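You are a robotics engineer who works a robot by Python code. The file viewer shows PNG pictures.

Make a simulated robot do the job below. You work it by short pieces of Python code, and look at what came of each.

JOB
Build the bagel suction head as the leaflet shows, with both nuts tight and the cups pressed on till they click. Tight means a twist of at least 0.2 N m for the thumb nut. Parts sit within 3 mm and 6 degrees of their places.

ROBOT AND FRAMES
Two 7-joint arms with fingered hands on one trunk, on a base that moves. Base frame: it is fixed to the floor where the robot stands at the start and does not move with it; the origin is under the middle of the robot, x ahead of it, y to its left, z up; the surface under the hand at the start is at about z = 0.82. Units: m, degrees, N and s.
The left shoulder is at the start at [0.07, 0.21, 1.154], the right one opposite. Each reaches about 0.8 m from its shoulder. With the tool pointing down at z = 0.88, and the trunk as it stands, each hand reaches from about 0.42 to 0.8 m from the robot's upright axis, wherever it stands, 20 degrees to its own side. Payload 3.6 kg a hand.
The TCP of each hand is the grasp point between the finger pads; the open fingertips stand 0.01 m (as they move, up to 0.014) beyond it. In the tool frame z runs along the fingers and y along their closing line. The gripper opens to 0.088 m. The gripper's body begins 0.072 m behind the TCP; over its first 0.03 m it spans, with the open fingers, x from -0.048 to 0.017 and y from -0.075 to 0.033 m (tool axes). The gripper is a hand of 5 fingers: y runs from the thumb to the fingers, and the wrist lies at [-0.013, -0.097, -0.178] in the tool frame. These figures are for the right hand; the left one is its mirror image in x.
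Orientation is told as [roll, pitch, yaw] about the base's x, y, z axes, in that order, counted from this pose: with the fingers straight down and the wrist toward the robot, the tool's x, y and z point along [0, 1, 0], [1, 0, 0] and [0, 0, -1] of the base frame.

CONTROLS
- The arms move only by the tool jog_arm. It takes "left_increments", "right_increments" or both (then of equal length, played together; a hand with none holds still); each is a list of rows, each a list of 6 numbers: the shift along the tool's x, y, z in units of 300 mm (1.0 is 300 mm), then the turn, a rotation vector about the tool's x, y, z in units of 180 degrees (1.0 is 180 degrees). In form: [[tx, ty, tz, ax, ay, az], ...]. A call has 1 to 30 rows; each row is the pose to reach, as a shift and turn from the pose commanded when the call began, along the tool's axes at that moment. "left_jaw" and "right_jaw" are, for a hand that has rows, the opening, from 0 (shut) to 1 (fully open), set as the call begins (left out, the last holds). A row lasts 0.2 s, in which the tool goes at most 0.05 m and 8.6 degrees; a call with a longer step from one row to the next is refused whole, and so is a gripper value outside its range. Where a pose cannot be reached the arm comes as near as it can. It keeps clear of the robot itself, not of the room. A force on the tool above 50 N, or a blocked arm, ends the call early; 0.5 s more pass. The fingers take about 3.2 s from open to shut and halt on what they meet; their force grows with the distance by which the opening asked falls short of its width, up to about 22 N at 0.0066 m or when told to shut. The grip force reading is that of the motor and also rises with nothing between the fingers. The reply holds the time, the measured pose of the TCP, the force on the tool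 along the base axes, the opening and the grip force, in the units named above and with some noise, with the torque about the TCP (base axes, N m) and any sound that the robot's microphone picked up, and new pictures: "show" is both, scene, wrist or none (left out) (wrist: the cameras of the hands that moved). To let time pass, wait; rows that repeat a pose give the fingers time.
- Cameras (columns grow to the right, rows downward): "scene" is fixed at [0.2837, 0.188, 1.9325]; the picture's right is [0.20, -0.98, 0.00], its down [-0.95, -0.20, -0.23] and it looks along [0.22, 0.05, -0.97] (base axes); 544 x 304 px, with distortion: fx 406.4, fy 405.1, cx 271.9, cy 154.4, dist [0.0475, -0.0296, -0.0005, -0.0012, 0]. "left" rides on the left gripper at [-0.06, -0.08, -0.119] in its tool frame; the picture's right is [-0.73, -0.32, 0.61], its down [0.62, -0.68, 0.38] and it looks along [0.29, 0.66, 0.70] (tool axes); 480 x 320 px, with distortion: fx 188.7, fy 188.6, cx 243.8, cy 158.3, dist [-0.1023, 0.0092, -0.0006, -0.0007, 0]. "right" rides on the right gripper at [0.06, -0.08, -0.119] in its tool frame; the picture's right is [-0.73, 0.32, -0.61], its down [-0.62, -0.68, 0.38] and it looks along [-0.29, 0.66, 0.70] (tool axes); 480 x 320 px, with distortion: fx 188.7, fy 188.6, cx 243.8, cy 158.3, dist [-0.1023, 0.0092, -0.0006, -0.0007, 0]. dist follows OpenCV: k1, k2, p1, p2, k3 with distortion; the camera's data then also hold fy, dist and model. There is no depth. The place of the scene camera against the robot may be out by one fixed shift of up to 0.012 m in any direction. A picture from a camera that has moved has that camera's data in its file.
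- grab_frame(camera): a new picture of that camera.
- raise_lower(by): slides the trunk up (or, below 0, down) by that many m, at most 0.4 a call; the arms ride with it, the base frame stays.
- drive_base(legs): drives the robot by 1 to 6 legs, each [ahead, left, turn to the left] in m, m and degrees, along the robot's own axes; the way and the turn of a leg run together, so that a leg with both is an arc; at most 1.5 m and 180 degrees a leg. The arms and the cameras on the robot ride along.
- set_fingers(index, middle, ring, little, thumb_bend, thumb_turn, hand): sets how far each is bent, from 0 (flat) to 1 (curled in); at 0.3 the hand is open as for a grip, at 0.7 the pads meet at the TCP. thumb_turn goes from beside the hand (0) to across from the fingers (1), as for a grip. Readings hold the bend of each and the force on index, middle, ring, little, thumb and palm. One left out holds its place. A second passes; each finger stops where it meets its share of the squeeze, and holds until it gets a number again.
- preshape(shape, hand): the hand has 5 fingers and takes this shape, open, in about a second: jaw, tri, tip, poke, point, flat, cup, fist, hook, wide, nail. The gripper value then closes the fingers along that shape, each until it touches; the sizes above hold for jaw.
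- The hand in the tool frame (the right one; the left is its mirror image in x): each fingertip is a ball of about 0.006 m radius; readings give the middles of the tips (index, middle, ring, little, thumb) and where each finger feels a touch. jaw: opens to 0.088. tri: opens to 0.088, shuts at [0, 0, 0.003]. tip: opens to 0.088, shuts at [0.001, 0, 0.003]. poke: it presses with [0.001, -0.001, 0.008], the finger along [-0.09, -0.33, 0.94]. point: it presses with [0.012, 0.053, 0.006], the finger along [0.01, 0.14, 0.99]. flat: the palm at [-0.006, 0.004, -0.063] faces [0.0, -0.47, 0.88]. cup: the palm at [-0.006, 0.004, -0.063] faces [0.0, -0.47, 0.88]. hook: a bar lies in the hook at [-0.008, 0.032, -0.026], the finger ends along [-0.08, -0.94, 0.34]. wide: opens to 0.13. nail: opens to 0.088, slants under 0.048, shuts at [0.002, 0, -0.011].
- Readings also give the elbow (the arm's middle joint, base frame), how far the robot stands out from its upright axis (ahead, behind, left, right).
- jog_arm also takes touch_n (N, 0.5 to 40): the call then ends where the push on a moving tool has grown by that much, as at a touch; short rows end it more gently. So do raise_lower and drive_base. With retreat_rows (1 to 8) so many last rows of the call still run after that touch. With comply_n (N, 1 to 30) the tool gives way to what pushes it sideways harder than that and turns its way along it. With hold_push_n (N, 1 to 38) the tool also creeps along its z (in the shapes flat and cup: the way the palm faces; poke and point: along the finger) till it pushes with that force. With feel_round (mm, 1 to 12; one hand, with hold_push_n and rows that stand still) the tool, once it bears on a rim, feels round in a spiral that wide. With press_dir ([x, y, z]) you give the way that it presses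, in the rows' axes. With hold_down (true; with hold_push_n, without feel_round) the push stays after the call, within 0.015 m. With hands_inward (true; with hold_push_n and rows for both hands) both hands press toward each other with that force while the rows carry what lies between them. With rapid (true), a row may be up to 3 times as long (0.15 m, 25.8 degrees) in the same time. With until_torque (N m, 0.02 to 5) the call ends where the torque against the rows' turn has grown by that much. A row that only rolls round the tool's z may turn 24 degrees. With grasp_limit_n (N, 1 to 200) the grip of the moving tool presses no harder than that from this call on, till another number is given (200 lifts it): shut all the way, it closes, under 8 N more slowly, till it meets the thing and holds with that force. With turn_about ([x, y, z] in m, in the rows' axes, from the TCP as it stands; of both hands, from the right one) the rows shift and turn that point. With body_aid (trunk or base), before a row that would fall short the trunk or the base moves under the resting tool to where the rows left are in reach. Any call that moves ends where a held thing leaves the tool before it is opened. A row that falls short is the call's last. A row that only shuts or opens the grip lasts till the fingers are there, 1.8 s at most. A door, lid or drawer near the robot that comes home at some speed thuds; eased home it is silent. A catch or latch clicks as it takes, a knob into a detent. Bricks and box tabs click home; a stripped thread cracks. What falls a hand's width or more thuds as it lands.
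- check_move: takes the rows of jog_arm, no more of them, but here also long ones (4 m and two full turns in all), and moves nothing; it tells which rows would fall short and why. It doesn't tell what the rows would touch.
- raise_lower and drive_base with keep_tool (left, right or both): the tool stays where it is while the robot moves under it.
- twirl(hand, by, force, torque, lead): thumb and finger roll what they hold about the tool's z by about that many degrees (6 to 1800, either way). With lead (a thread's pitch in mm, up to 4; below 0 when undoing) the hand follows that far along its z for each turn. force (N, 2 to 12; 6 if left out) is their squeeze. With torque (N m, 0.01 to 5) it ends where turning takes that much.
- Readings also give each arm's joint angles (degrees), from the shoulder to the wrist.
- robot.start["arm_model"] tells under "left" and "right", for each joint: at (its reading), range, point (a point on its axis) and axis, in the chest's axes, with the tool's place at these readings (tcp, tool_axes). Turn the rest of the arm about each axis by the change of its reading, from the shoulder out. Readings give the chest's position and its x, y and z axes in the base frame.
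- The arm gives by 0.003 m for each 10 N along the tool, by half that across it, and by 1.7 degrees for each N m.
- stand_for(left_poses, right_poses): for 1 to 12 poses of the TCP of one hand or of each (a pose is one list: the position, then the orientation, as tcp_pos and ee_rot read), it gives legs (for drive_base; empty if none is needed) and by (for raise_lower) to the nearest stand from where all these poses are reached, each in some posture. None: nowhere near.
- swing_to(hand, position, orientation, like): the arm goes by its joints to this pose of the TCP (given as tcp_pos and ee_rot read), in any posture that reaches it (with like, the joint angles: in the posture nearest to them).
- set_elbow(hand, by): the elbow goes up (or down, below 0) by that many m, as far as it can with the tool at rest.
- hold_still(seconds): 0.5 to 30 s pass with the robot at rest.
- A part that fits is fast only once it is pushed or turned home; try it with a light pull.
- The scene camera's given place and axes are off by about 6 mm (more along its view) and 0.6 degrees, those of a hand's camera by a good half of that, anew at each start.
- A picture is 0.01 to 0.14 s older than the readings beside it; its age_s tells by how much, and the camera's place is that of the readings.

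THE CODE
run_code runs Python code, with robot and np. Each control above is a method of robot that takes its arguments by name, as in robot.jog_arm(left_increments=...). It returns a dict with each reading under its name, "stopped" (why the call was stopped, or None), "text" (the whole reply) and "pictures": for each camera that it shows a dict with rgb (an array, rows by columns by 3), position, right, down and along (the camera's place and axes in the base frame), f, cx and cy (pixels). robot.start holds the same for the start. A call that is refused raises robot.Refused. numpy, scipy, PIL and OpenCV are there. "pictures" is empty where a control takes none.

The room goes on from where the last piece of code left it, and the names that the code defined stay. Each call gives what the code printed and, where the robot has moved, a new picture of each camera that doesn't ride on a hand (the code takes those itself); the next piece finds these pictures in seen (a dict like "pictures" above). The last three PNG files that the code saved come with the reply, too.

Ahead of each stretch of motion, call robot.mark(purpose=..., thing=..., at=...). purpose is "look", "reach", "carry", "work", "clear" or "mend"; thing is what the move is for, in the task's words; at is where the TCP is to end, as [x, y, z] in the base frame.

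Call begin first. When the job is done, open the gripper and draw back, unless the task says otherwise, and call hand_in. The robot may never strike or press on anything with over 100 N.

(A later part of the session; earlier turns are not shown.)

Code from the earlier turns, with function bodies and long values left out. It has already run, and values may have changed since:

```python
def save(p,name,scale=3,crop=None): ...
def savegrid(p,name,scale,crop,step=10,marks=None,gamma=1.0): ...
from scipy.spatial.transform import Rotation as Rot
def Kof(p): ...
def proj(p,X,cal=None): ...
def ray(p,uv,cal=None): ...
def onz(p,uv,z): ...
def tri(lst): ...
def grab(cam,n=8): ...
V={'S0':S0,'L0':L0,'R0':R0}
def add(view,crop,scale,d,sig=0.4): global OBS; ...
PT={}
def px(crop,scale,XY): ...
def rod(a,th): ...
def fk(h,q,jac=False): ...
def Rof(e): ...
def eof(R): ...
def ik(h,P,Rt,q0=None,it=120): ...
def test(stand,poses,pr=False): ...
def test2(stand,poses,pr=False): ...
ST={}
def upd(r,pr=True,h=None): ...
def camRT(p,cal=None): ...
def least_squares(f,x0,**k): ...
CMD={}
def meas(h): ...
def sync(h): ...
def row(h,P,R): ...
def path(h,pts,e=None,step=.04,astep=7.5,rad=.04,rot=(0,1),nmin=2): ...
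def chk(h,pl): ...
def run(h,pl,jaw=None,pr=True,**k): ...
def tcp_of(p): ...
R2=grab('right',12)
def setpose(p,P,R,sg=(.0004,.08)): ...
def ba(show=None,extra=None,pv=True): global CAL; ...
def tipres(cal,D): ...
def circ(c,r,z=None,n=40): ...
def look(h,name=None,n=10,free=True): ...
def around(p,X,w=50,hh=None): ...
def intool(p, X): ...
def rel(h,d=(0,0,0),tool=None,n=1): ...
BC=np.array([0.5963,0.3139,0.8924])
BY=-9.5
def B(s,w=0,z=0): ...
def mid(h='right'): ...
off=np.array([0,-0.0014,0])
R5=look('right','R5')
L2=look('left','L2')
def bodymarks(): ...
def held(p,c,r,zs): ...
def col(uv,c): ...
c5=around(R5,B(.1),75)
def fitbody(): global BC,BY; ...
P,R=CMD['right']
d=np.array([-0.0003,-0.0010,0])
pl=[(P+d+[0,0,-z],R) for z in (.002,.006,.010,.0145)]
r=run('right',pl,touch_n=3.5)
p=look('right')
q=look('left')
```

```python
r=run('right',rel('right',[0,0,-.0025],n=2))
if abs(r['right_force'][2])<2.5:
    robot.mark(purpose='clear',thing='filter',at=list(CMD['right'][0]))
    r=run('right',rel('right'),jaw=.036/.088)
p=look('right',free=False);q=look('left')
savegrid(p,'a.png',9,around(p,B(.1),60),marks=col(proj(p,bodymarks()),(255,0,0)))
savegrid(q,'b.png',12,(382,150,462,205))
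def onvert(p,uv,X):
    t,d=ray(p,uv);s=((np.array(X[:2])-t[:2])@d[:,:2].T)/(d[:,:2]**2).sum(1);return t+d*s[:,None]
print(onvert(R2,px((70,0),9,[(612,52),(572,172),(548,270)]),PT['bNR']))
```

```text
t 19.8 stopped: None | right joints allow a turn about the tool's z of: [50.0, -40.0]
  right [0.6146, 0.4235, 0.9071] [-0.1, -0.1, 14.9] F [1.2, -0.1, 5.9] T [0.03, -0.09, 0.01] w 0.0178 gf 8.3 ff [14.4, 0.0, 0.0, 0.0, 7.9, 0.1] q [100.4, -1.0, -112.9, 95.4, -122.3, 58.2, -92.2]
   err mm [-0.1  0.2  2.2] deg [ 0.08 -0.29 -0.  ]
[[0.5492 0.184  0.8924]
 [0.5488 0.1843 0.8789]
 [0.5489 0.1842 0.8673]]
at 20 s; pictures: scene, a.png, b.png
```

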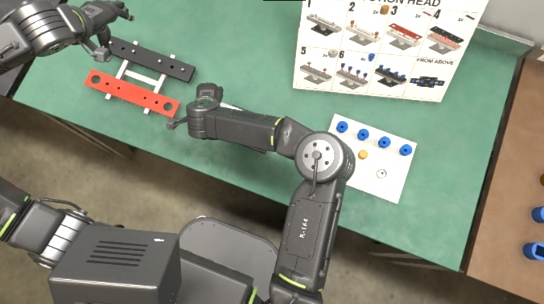

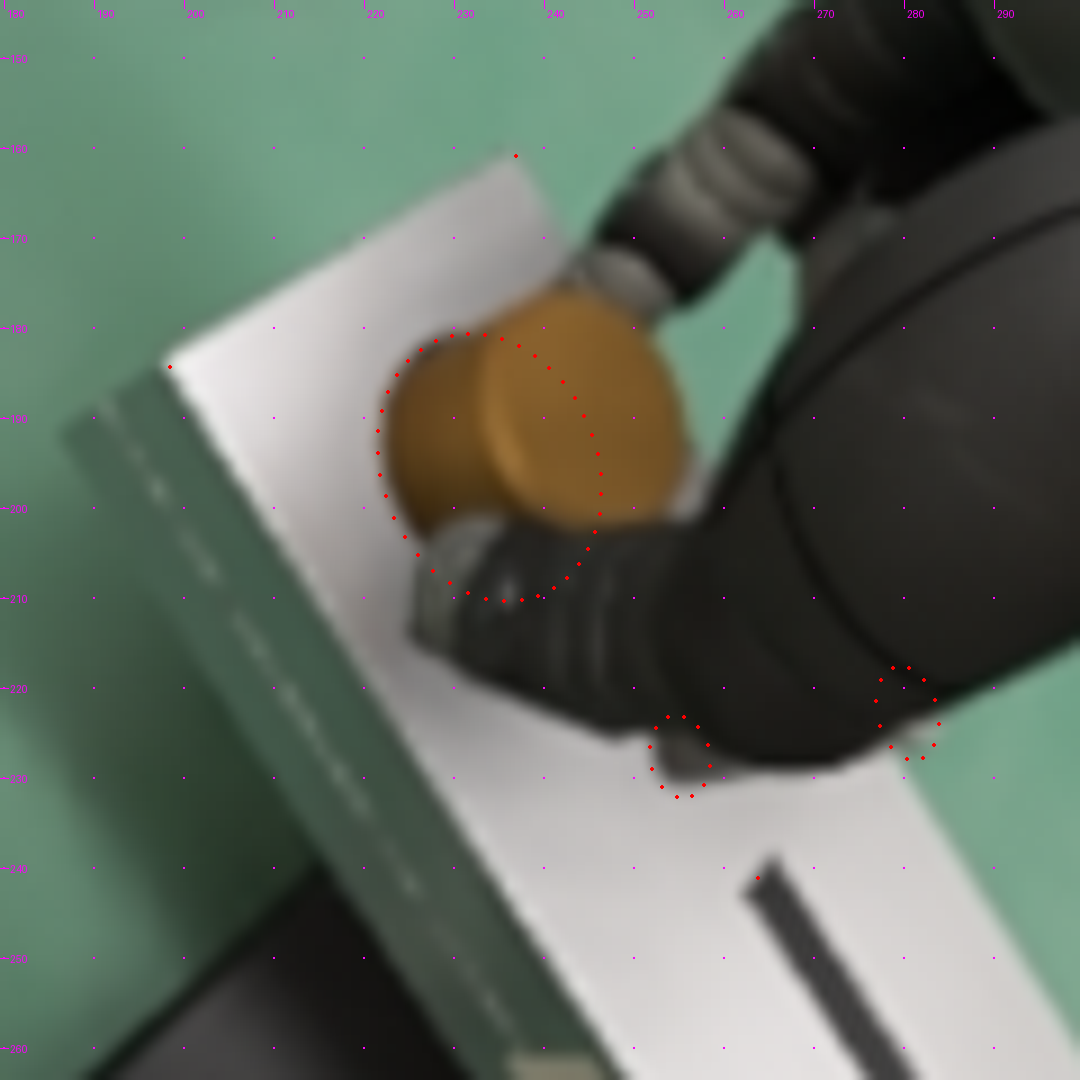

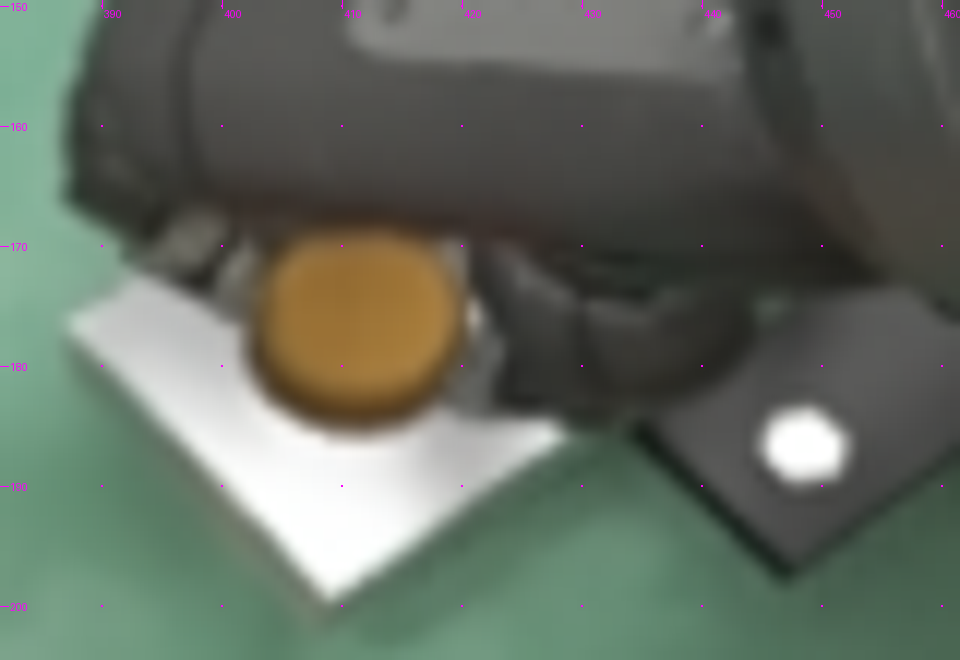

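```python
print(ST['right_touch'],ST['right_fingertips'])
robot.mark(purpose='clear',thing='filter',at=list(CMD['right'][0]+[0,0,.003]))
r=run('right',rel('right',[0,0,.003])*3,jaw=.036/.088)
p=look('right',free=False);q=look('left')
M=np.vstack([circ(B(.11,0,z),.0113) for z in (0,.008)])
savegrid(p,'a.png',9,around(p,B(.1),60),marks=col(proj(p,M),(255,0,0)))
savegrid(q,'b.png',12,(382,150,462,205),marks=proj(q,M))
```

```text
[[0.0006, 0.012, 0.0057], None, None, None, [0.0006, -0.0147, 0.0018]] [[0.0, 0.0128, 0.0032], [-0.0063, -0.0019, -0.0488], [-0.0222, -0.0043, -0.0551], [-0.0308, -0.0052, -0.0601], [-0.0001, -0.0184, 0.0021]]
t 20.9 stopped: None | right joints allow a turn about the tool's z of: [50.0, -40.0]
  right [0.6143, 0.4236, 0.9075] [0.0, 0.0, 14.9] F [1.0, -0.3, -1.3] T [-0.01, 0.02, -0.04] w 0.0346 gf 0.1 ff [0.1, 0.1, 0.0, 0.1, 0.1, 0.0] q [100.6, -1.0, -112.8, 95.5, -121.9, 58.3, -92.3]
   err mm [-0.4  0.3 -0.4] deg [ 0.15 -0.17 -0.  ]
at 21 s; pictures: scene, a.png, b.png
```

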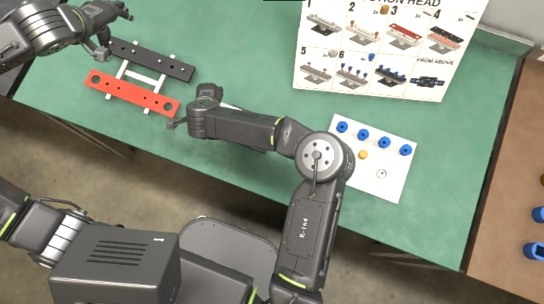

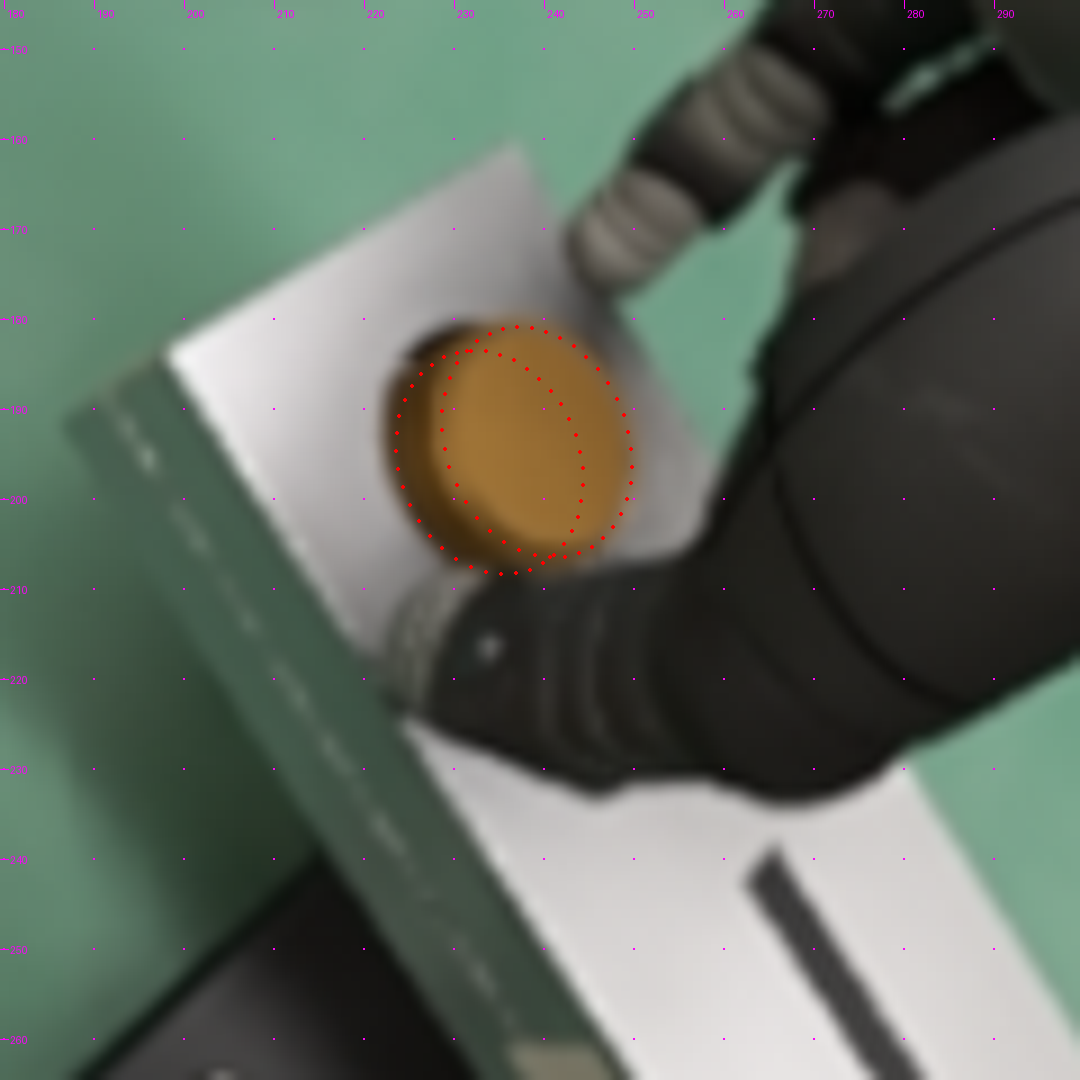

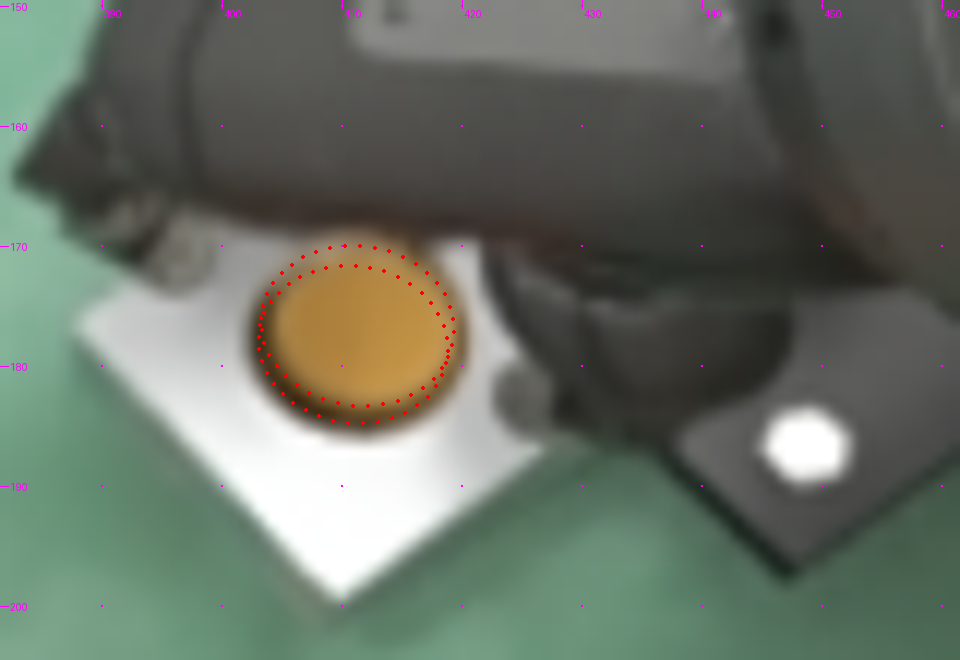

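```python
R6=p;L3=q;V.update(R6=R6,L3=L3);R6['sg']=L3['sg']=(.0008,.12)
savegrid(R6,'a.png',12,(180,150,290,260),marks=proj(R6,R6['tips']),gamma=.6)
savegrid(L3,'b.png',18,(378,150,458,205),marks=proj(L3,R6['tips']),gamma=.6)
print(R6['tt'])
```

```text
[[ 0.0005  0.0237  0.0031]
 [-0.0071 -0.0047 -0.0426]
 [-0.0208 -0.0049 -0.0516]
 [-0.0316 -0.0071 -0.0545]
 [-0.0004 -0.025   0.002 ]]
at 21 s; pictures: a.png, b.png
```

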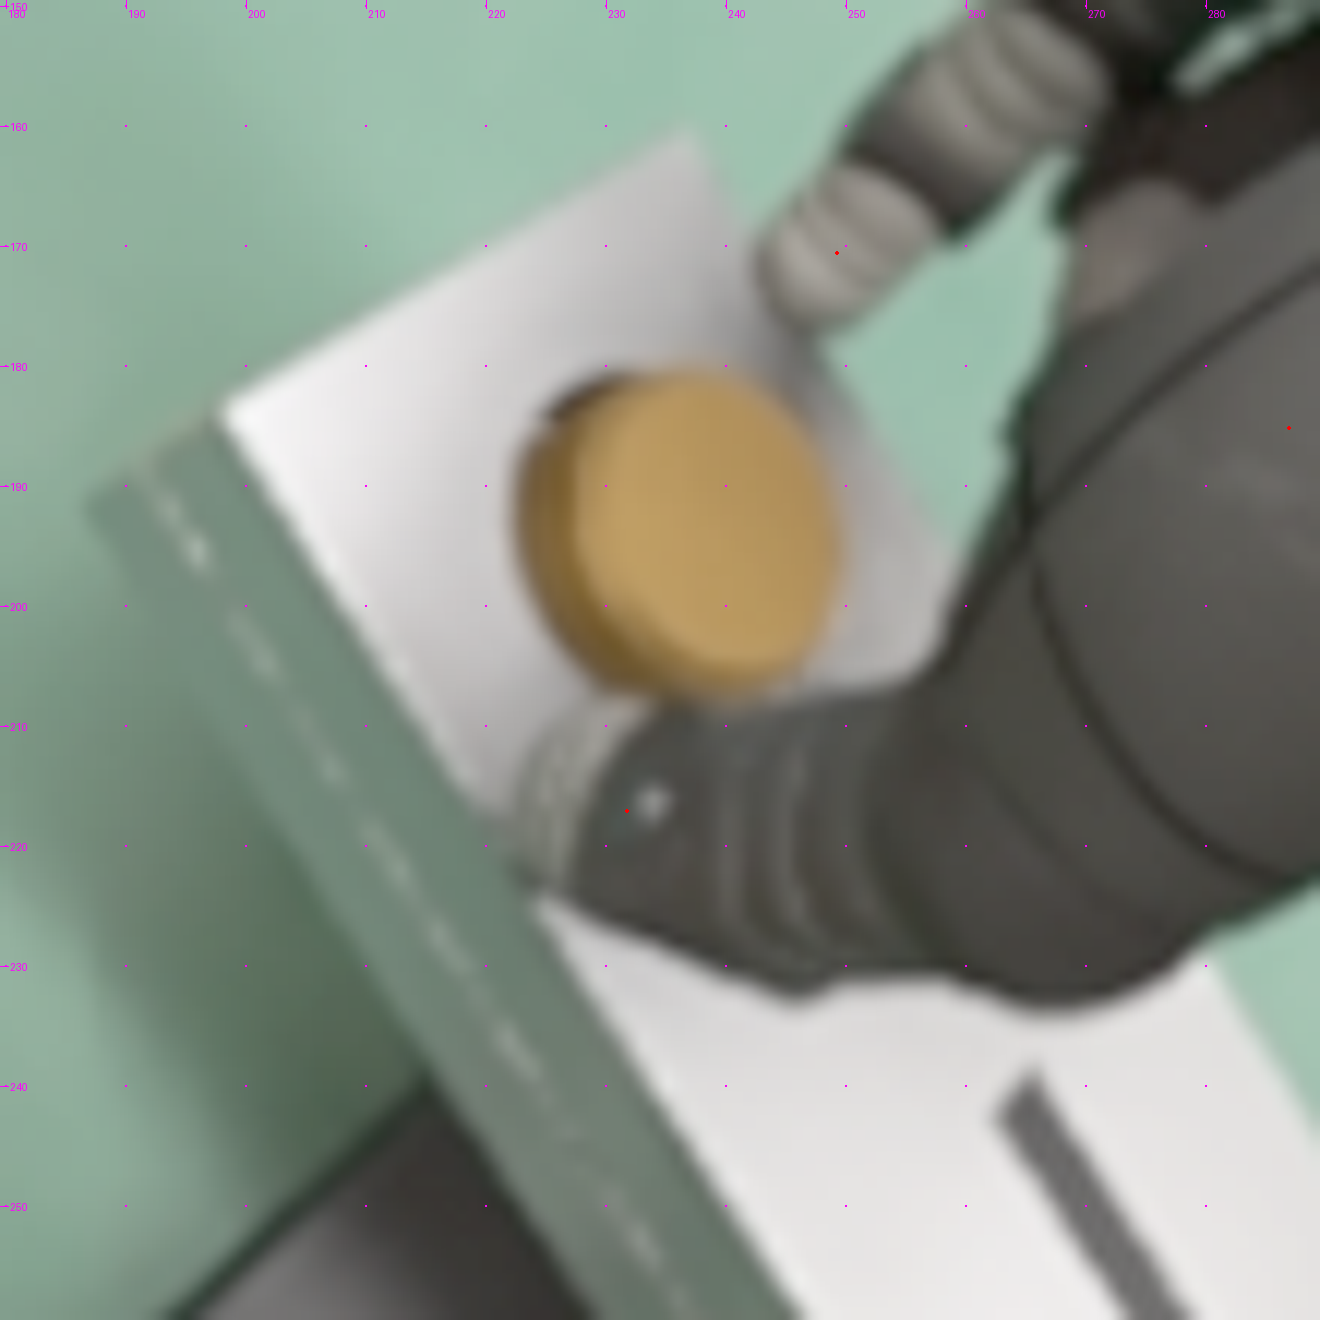

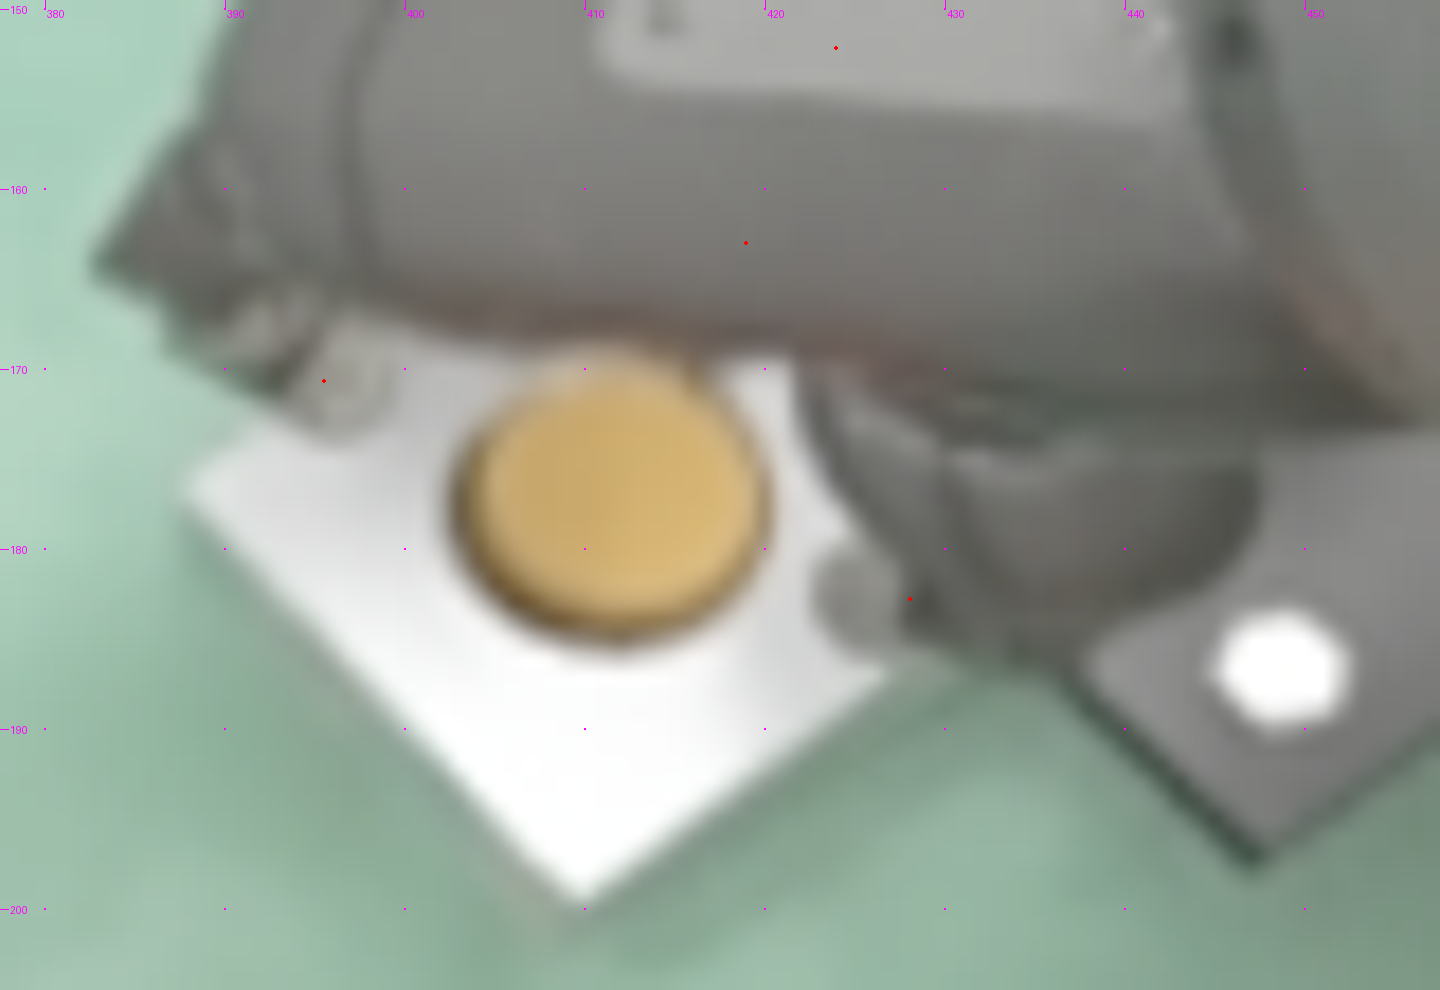

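```python
g=np.array([0.5847,-0.008,0.844])
robot.mark(purpose='reach',thing='filter',at=list(g))
P0=CMD['right'][0]
pl=path('right',[[P0[0],P0[1],.962],[.585,.12,.962],g+[0,0,.08],g+[0,0,.03]],[0,0,-27],rot=(.1,.85),rad=.028,step=.045)
chk('right',pl)
r=run('right',pl,jaw=.038/.088)
R7=look('right','R7');R7['sg']=(.0008,.12)
zt=PT['tBL'][2]
M=np.vstack([circ(PT['f1'],.0113),circ(PT['f1'],.0113,zt),[PT[k] for k in('n1','n2','tBL','tTL')]])
savegrid(R7,'a.png',7,(90,40,310,262),marks=proj(R7,M))
```

```text
16 rows: every row is in reach
right fingertips at the last pose, as now bent (base frame): [[0.606, -0.02, 0.869], [0.578, -0.013, 0.915], [0.571, -0.026, 0.923], [0.565, -0.034, 0.927], [0.562, 0.002, 0.87]]
t 25.4 stopped: None | right joints allow a turn about the tool's z of: [90.0, -40.0]
  right [0.5856, -0.0092, 0.873] [0.0, 0.0, -26.8] F [-0.1, 0.4, -0.4] T [0.0, -0.01, 0.02] w 0.0377 gf 0.1 ff [0.1, 0.1, 0.1, 0.0, 0.0, 0.0] q [102.6, 60.5, -125.4, 115.1, -136.5, 59.1, -88.8]
   err mm [ 0.9 -1.2 -1. ] deg [0.  0.  0.2]
at 25 s; pictures: scene, a.png
```

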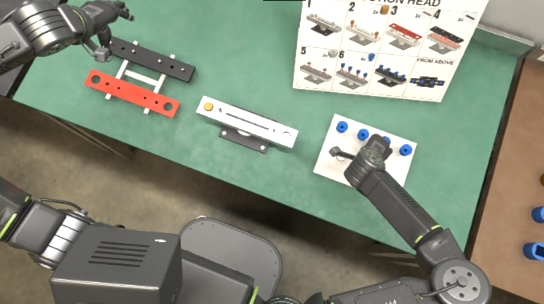

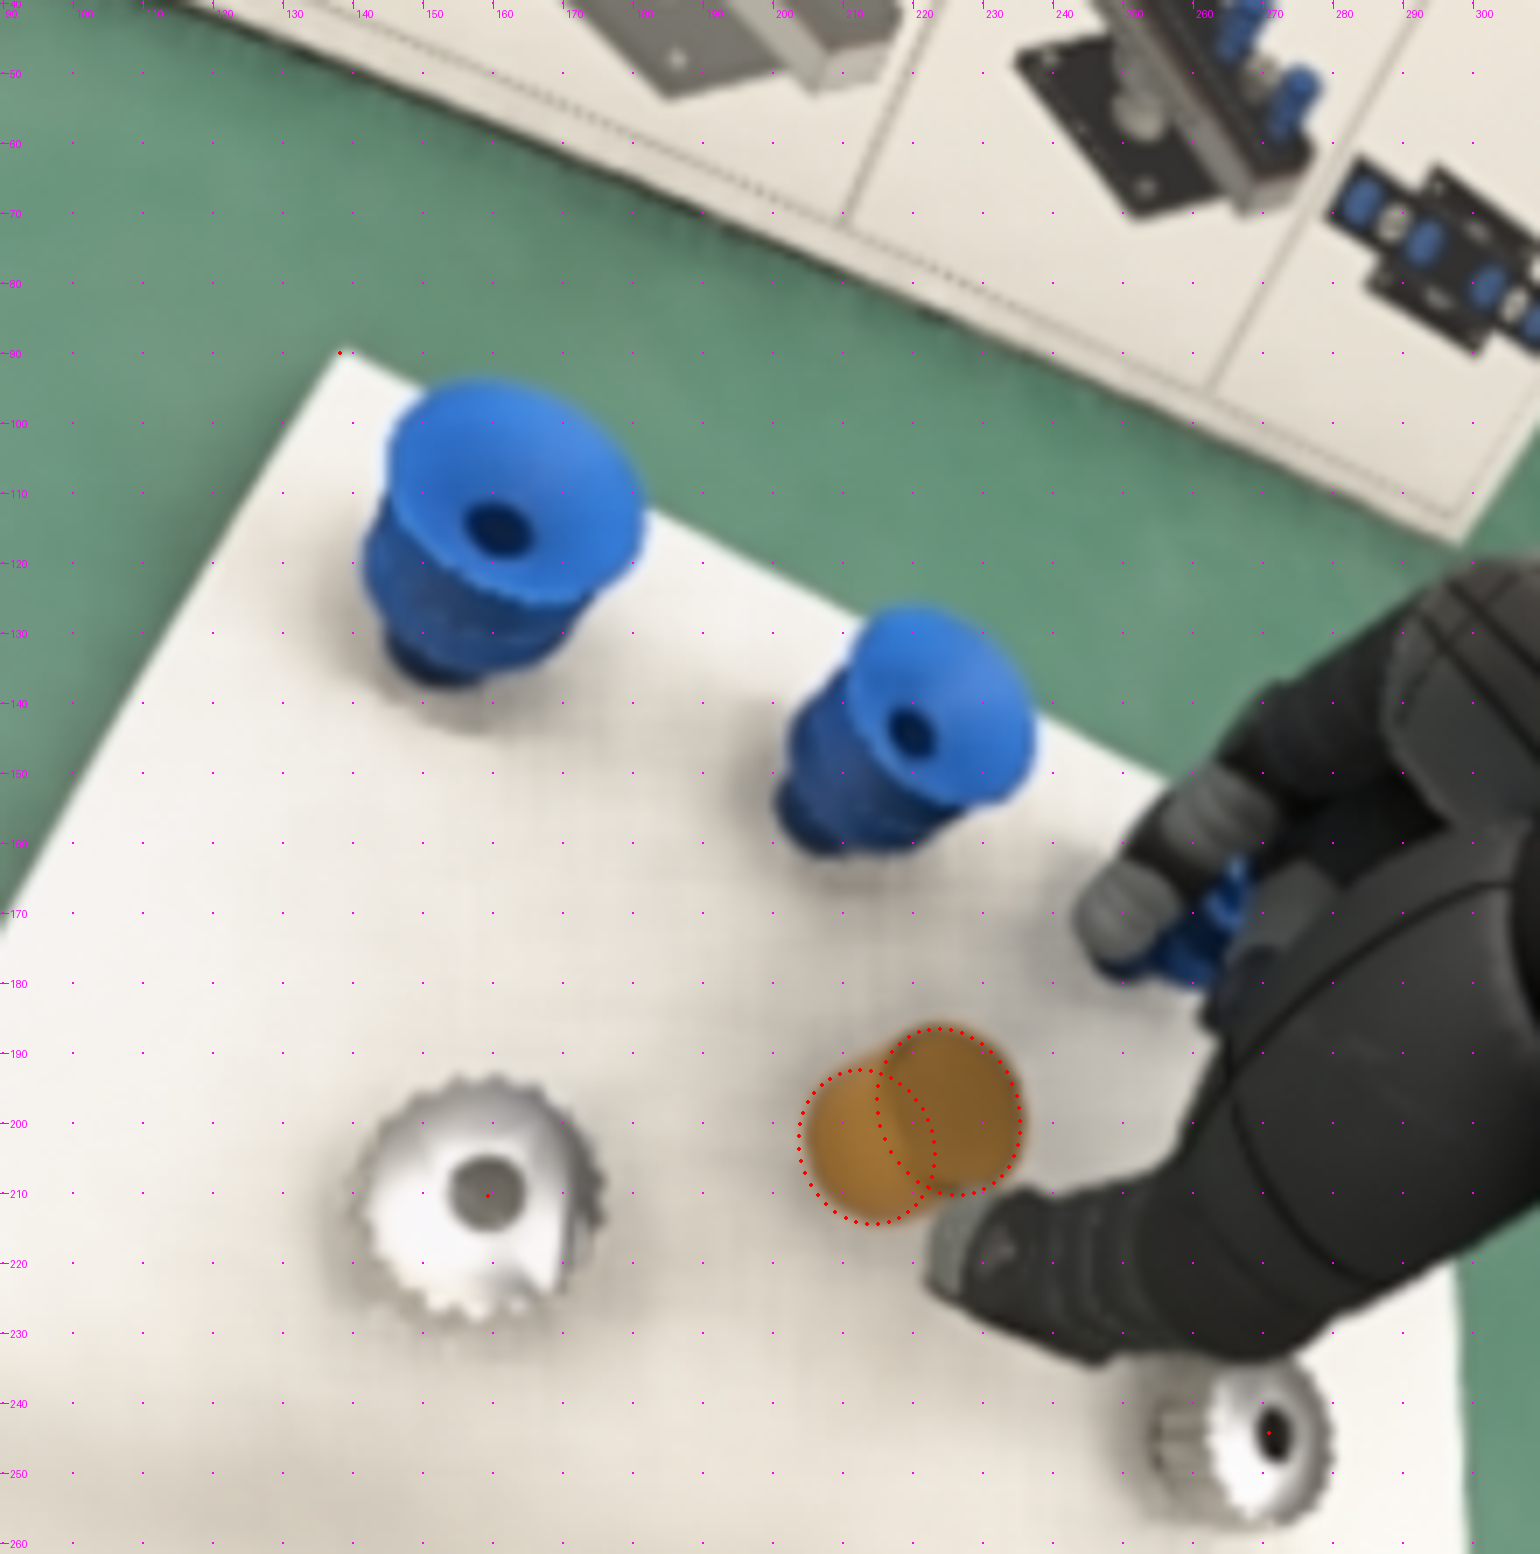

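```python
add('R7',(90,40),7,dict(tTL=(343,344),c1=(498,530),c2=(912,734),n1=(487,1192),n2=(1274,1434),f1=(954,1109)),0.3)
ba(show=['f1','n','c','pR'],pv=False);fitbody()
d=intool(R7,PT['f1']);print(d)
P,R=CMD['right'];tgt=P+R@(d+[-.0004,0,.0020])
r=run('right',path('right',[[tgt[0],tgt[1],tgt[2]+.015],tgt],step=.012))
r=run('right',rel('right')*5,jaw=0,grasp_limit_n=8);print(r['right_touch'])
if r['right_gripper_width']>0.015:
    e=[0,0,-15];off=np.array([0.0004,0,0]);g=B(-.110,0,.027)-Rof(e)@off
    robot.mark(purpose='carry',thing='filter',at=list(B(-.110,0,.016)))
    P0=CMD['right'][0]
    r=run('right',path('right',[[P0[0],P0[1],.905],[.58,.11,.95],[g[0],g[1],.95],g],e,rot=(.2,.85),rad=.03));print(r['right_touch'])
    R8=look('right','R8');R8['sg']=(.0008,.12)
    def bodymarks():
        return np.vstack([circ(B(.110),.0123),circ(B(-.110),.0123),circ(B(.075),.004,n=12),circ(B(-.075),.004,n=12),circ(B(.075,0,.0307),.004,n=12),circ(B(-.075,0,.0307),.004,n=12),[B(s,w) for s in(-.135,.135) for w in (-.025,.025)],[B(.06),B(-.06)]])
    savegrid(R8,'a.png',9,(150,110,300,260),marks=col(proj(R8,bodymarks()),(255,0,0))+col(proj(R8,held(R8,off,.0113,[-.002,.020])),(0,255,255)))
    savegrid(R8,'b.png',6,(0,0,250,200),marks=col(proj(R8,bodymarks()),(255,0,0)))
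```

```text
c1 [0.6452 0.0627 0.8533] sd [0.9 0.7 1.3] S0[-0.1  0.1] L0[-0.1  0. ] R0[0. 0.] R7[ 0.1 -0. ]
c2 [0.6354 0.0035 0.8533] sd [0.8 0.8 1.3] S0[0.  0.1] L0[0.2 0.1] R0[ 0.1 -0.1] R1[ 0.  -0.1] R7[-0.  0.]
c3 [ 0.6254 -0.0557  0.8533] sd [0.9 0.9 1.3] S0[-0.1 -0. ] L0[0. 0.] R0[ 0. -0.] R1[0.1 0. ]
c4 [ 0.6155 -0.1148  0.8533] sd [0.9 1.  1.3] S0[-0.  -0.1] L0[ 0.1 -0.1] R0[-0.2  0.1] R1[ 0.  -0.1]
f1 [ 0.5846 -0.0079  0.8466] sd [0.7 0.7 1.2] S0[-0.  -0.3] L0[-0.1  0. ] R0[ 0.  -0.1] R1[0.1 0. ] R2[-0.2  0.1] R3[0.2 0.2] R7[ 0.  -0.1]
n1 [0.5682 0.0493 0.843 ] sd [0.7 0.7 1.2] S0[0.1 0.1] L0[-0.   0.1] R0[-0.  -0.2] R1[0.2 0. ] R2[ 0.1 -0.1] R3[-0.1  0.1] R7[0.1 0.1]
n2 [ 0.5433 -0.0655  0.843 ] sd [0.7 0.8 1.2] S0[-0.   0.1] L0[ 0.1 -0.1] R0[-0.2  0. ] R1[-0.  -0.1] R2[0.1 0.1] R7[-0.1 -0.1]
pR [0.5776 0.205  0.8927] sd [0.8 0.7 1.2] R0[-0.1 -0. ] L0[-0.1 -0.3] R1[-0.   0.1]
scene [ 2.3 -1.3 19.1] [-0.17  0.24 -0.14] sd [3.4 4.3 1.9] [0.22 0.17 0.1 ]
left [-0.4 -3.6 -1. ] [ 0.14  0.04 -0.74] sd [1.4 1.4 1.4] [0.17 0.17 0.13]
right [-2.6  0.8 -4.5] [-0.27  0.04  0.23] sd [0.6 0.6 1.1] [0.13 0.13 0.1 ]
body [0.5962 0.3135 0.8927] -9.496010595766398 scale 1.0013089964739164 {'bFL': np.complex128(25.1+135j), 'bFR': np.complex128(24.9-135j), 'bNL': np.complex128(-25.4+134.9j), 'bNR': np.complex128(-24.9-135.4j), 'slotL': np.complex128(0.2+59.9j), 'slotR': np.complex128(0.2-59.7j), 'sLb': np.complex128(0.3+75j), 'sRb': np.complex128(0.1-74.7j), 'pR': np.complex128(-0.4-110j)}
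[ 0.0008 -0.001   0.0257]
t 26.7 stopped: None | right joints allow a turn about the tool's z of: [100.0, -40.0]
  right [0.5833, -0.0087, 0.844] [0.0, 0.0, -26.8] F [0.7, 0.6, 0.6] T [0.03, 0.0, 0.01] w 0.0377 gf 0.1 ff [0.1, 0.0, 0.1, 0.1, 0.0, 0.2] q [96.2, 60.0, -122.6, 113.5, -140.7, 58.5, -87.0]
   err mm [-0.7 -1.5 -2.3] deg [0.  0.  0.2]
t 29.1 stopped: None | right joints allow a turn about the tool's z of: [100.0, -40.0]
  right [0.5836, -0.0088, 0.8435] [0.0, 0.0, -26.8] F [0.6, 0.0, 0.0] T [0.0, 0.02, 0.0] w 0.018 gf 7.9 ff [7.9, 0.0, 0.0, 0.0, 7.8, 0.0] q [96.1, 59.9, -122.6, 113.4, -140.8, 58.4, -87.0]
   err mm [-0.4 -1.6 -2.8] deg [0.  0.  0.2]
[[-0.0003, 0.0105, 0.0043], None, None, None, [-0.0004, -0.0122, 0.0022]]
t 32.1 stopped: None | right joints allow a turn about the tool's z of: [100.0, -60.0]
  right [0.5772, 0.2049, 0.9172] [0.3, 0.1, -15.0] F [-0.7, 0.6, -0.8] T [0.0, 0.01, 0.0] w 0.018 gf 8.2 ff [7.7, 0.1, 0.0, 0.1, 7.7, 0.0] q [109.7, 29.0, -122.7, 123.0, -127.1, 69.8, -69.1]
   err mm [-0.8  0.3 -2.5] deg [ 0.32  0.02 -0.  ]
[[0.0009, 0.011, 0.0035], None, None, None, [0.0006, -0.0123, 0.0023]]
at 32 s; pictures: scene, a.png, b.png
```

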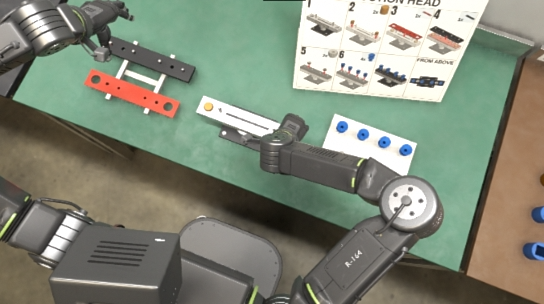

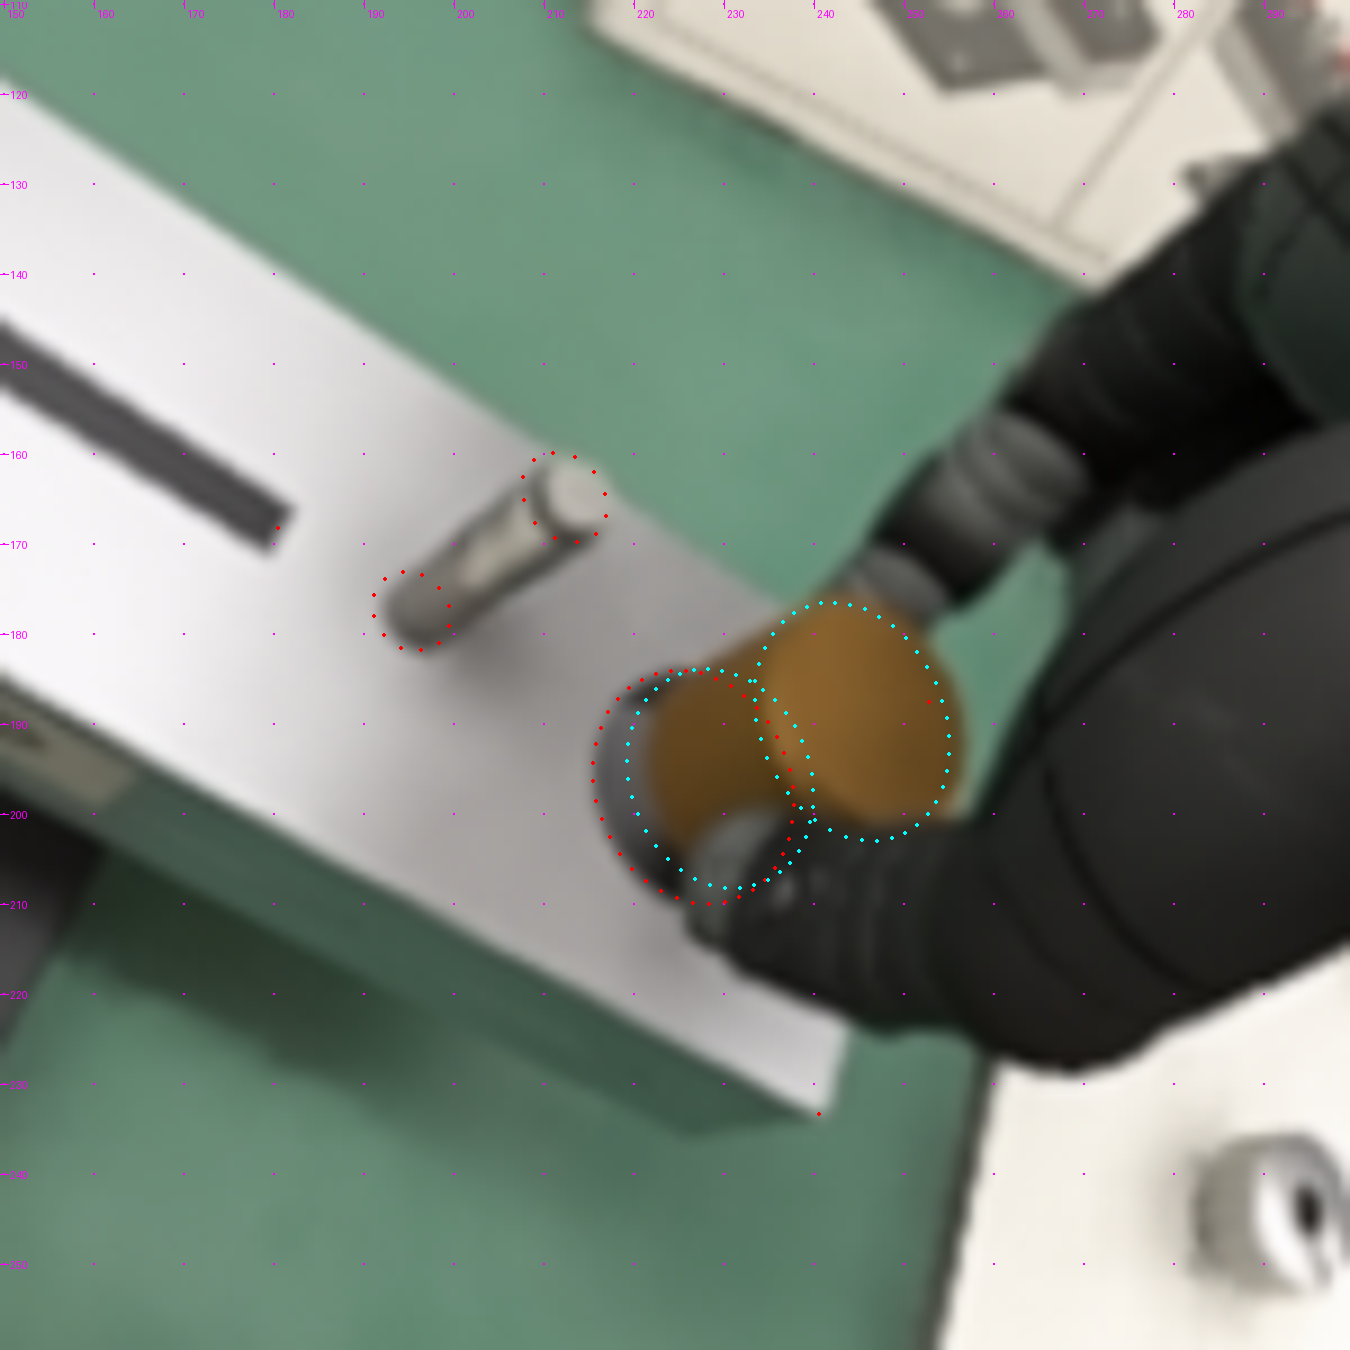

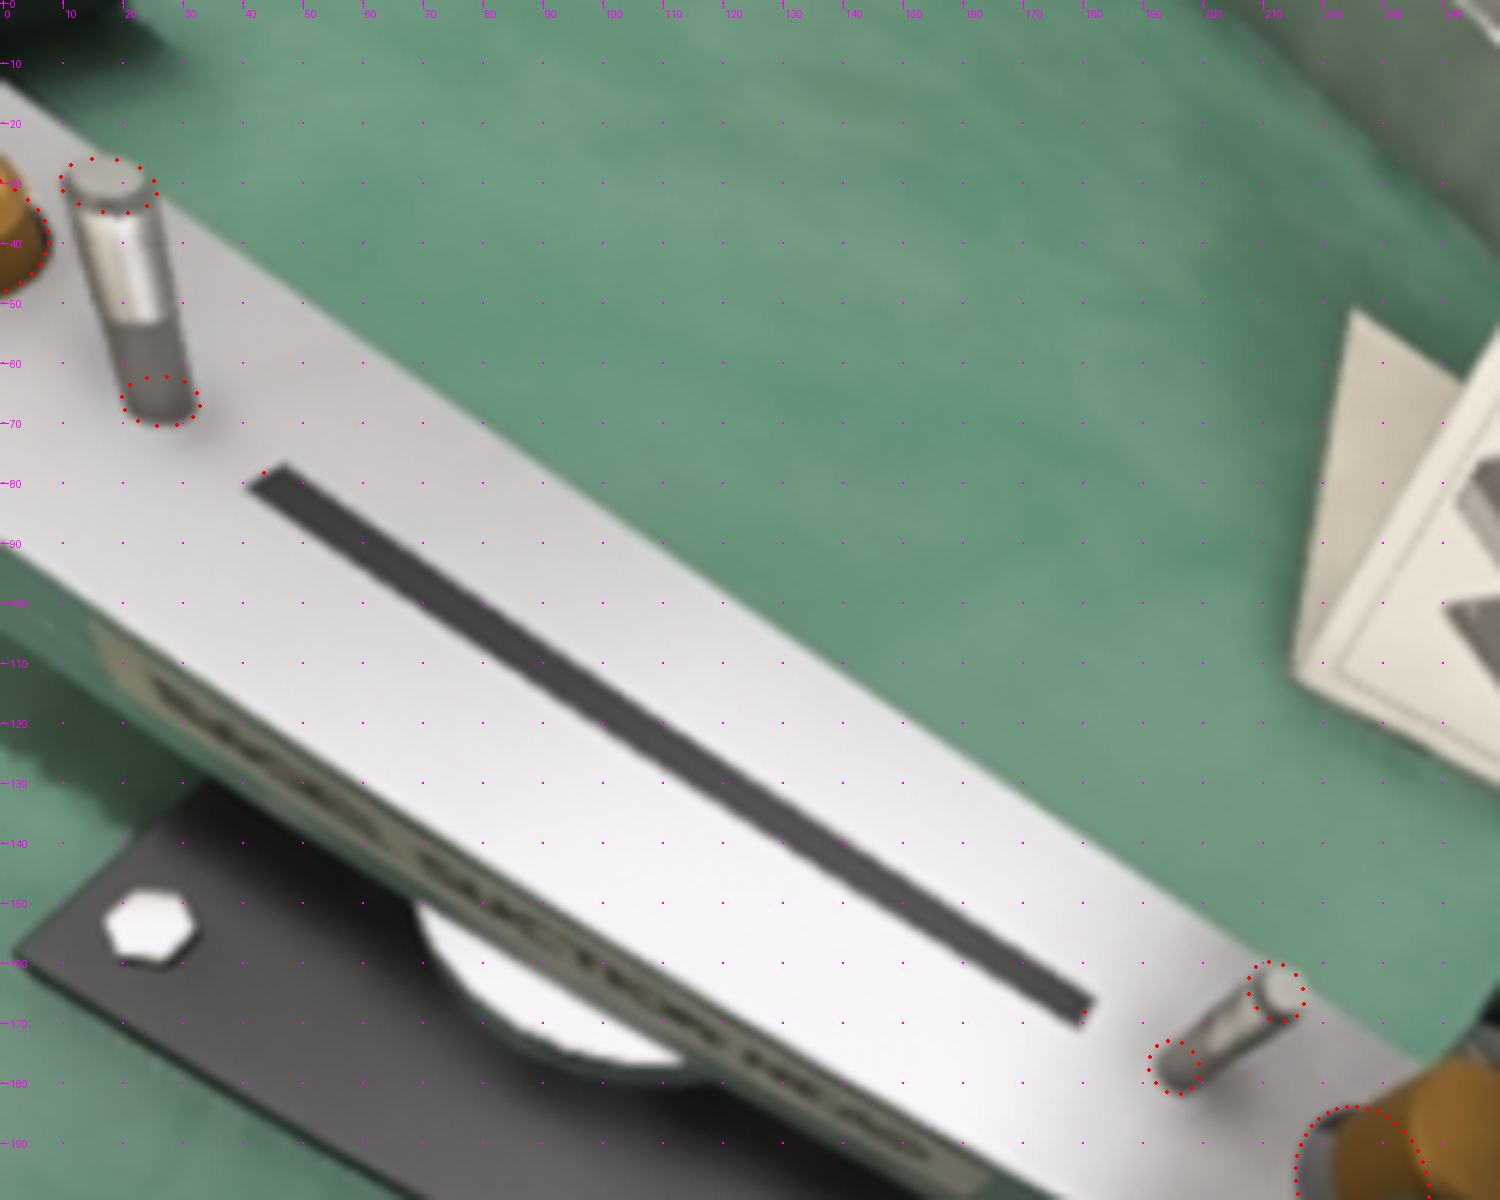

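```python
add('R8',(150,110),9,dict(slotR=(283,533),bNR=(829,1119),sRb=(421,614),sRt=(577,492)),0.35)
add('R8',(0,0),6,dict(slotL=(264,474),sLb=(160,400),sLt=(108,180),boltL=(150,926)),0.35)
ba(show=['s','pR'],pv=False);fitbody()
def toolray(p,uv):
    t,d=ray(p,uv);a=intool(p,t);b=intool(p,t+d[0]);return a,b-a
def tool_on(p,uv,axis,val):
    a,d=toolray(p,uv);return a+d*(val-a[axis])/d[axis]
ft=tool_on(R8,px((150,110),9,(862,708)),0,.0004);pk=intool(R8,B(-.11));print(ft,pk)
def run(h,pl,jaw=None,pr=True,gain=.35,**k):
    a={h+'_increments':[row(h,*p) for p in pl]}
    if jaw is not None:a[h+'_jaw']=jaw
    r=upd(robot.jog_arm(**a,**k),pr,h)
    P,R=meas(h);F=np.array(r[h+'_force'])
    Pc=P-F*np.array([.00015,.00015,.0003])*(np.linalg.norm(F)>2)
    if r['stopped'] or any(x in k for x in('hold_push_n','comply_n')):
        CMD[h]=(Pc,pl[-1][1] if not r['stopped'] or np.allclose(pl[0][1],pl[-1][1],atol=1e-3) else R)
    else:
        e=Pc-pl[-1][0];CMD[h]=(pl[-1][0]+gain*e,pl[-1][1])
        if pr:print('   err mm',(e*1000).round(1),'deg',np.degrees(Rot.from_matrix(R@pl[-1][1].T).as_rotvec()).round(2))
    if pr and r.get(h+'_touch'): print('   touch',r[h+'_touch'])
    if pr and r.get(h+'_mean force'): print('   meanF',r[h+'_mean force'])
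    return r
P,R=CMD['right'];d=R@np.r_[(pk-ft)[:2],0];print(d)
if np.linalg.norm(d)<.003:
    r=run('right',[(P+d+[0,0,-z],R) for z in (.002,.005,.008,.010,.012)],touch_n=3)
    p=look('right',free=False)
    savegrid(p,'a.png',9,(170,130,290,250),marks=col(proj(p,bodymarks()),(255,0,0)))
```

```text
pR [0.5775 0.2049 0.893 ] sd [0.8 0.7 1.1] R0[-0.1 -0.1] L0[-0.1 -0.3] R1[0.  0.1]
sLb [0.6087 0.3875 0.8931] sd [0.8 0.8 1.1] L0[0.  0.1] R1[-0.  0.] L1[-0.  -0.1] R5[-0.2 -0.1] R8[0.1 0.1]
sLt [0.609  0.3877 0.924 ] sd [0.9 0.8 1.2] R1[-0.2  0. ] L1[ 0.1 -0.1] R8[ 0.  -0.1]
sRb [0.5838 0.2393 0.893 ] sd [0.7 0.7 1.1] R0[0.1 0.3] L0[-0.  -0.1] R8[-0.1 -0. ]
sRt [0.5842 0.2393 0.9241] sd [0.8 0.7 1.2] R1[-0.  -0.5] R8[-0.   0.3]
slotL [0.6062 0.3726 0.8929] sd [0.8 0.7 1.1] L0[-0.2  0.1] R1[0.  0.1] L1[0.1 0. ] S0[-0.  -0.1] R5[ 0.2 -0. ] R8[-0.1  0. ]
slotR [0.5862 0.2543 0.893 ] sd [0.7 0.7 1.1] L0[ 0.3 -0. ] S0[-0.1  0.3] R1[0.1 0. ] R8[-0.1 -0.2]
scene [ 2.5 -1.1 19.2] [-0.16  0.23 -0.15] sd [3.4 4.2 1.9] [0.22 0.17 0.1 ]
left [-0.3 -3.8 -1.2] [ 0.12  0.03 -0.73] sd [1.4 1.4 1.3] [0.17 0.16 0.13]
right [-2.5  0.8 -4.6] [-0.28  0.04  0.24] sd [0.6 0.6 1.1] [0.13 0.12 0.1 ]
body [0.5961 0.3134 0.893 ] -9.480564000453874 scale 1.0015535753588185 {'bFL': np.complex128(25.1+135j), 'bFR': np.complex128(24.9-135j), 'bNL': np.complex128(-25.4+134.9j), 'bNR': np.complex128(-24.9-135.3j), 'slotL': np.complex128(0.2+60j), 'slotR': np.complex128(-59.8j), 'sLb': np.complex128(0.3+75.1j), 'sRb': np.complex128(0.2-75j), 'pR': np.complex128(-0.4-109.9j)}
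[ 0.0004  0.0012 -0.0023] [-0.0001  0.0002  0.0245]
[-0.0012 -0.0002  0.    ]
t 33.8 stopped: stopped in row 5 (right hand): the force on the tool changed by as much as was asked; the commanded pose now lies on the row's line, as far along as the tool got | right joints allow a turn about the tool's z of: [100.0, -60.0] ; stopped in row 5 (right hand): the force on the tool changed by as much as was asked; the commanded pose now lies on the row's line, as far along as the tool got
  right [0.5776, 0.2039, 0.9103] [0.3, 0.1, -15.0] F [0.0, 0.5, 1.4] T [0.01, -0.02, 0.03] w 0.0183 gf 7.8 ff [8.2, 0.0, 0.0, 0.1, 8.4, 0.0] q [108.7, 29.0, -123.2, 122.9, -128.3, 69.7, -68.7]
   touch [[0.0005, 0.0108, 0.0028], None, None, None, [0.0005, -0.0122, 0.0021]]
at 34 s; pictures: scene, a.png
```

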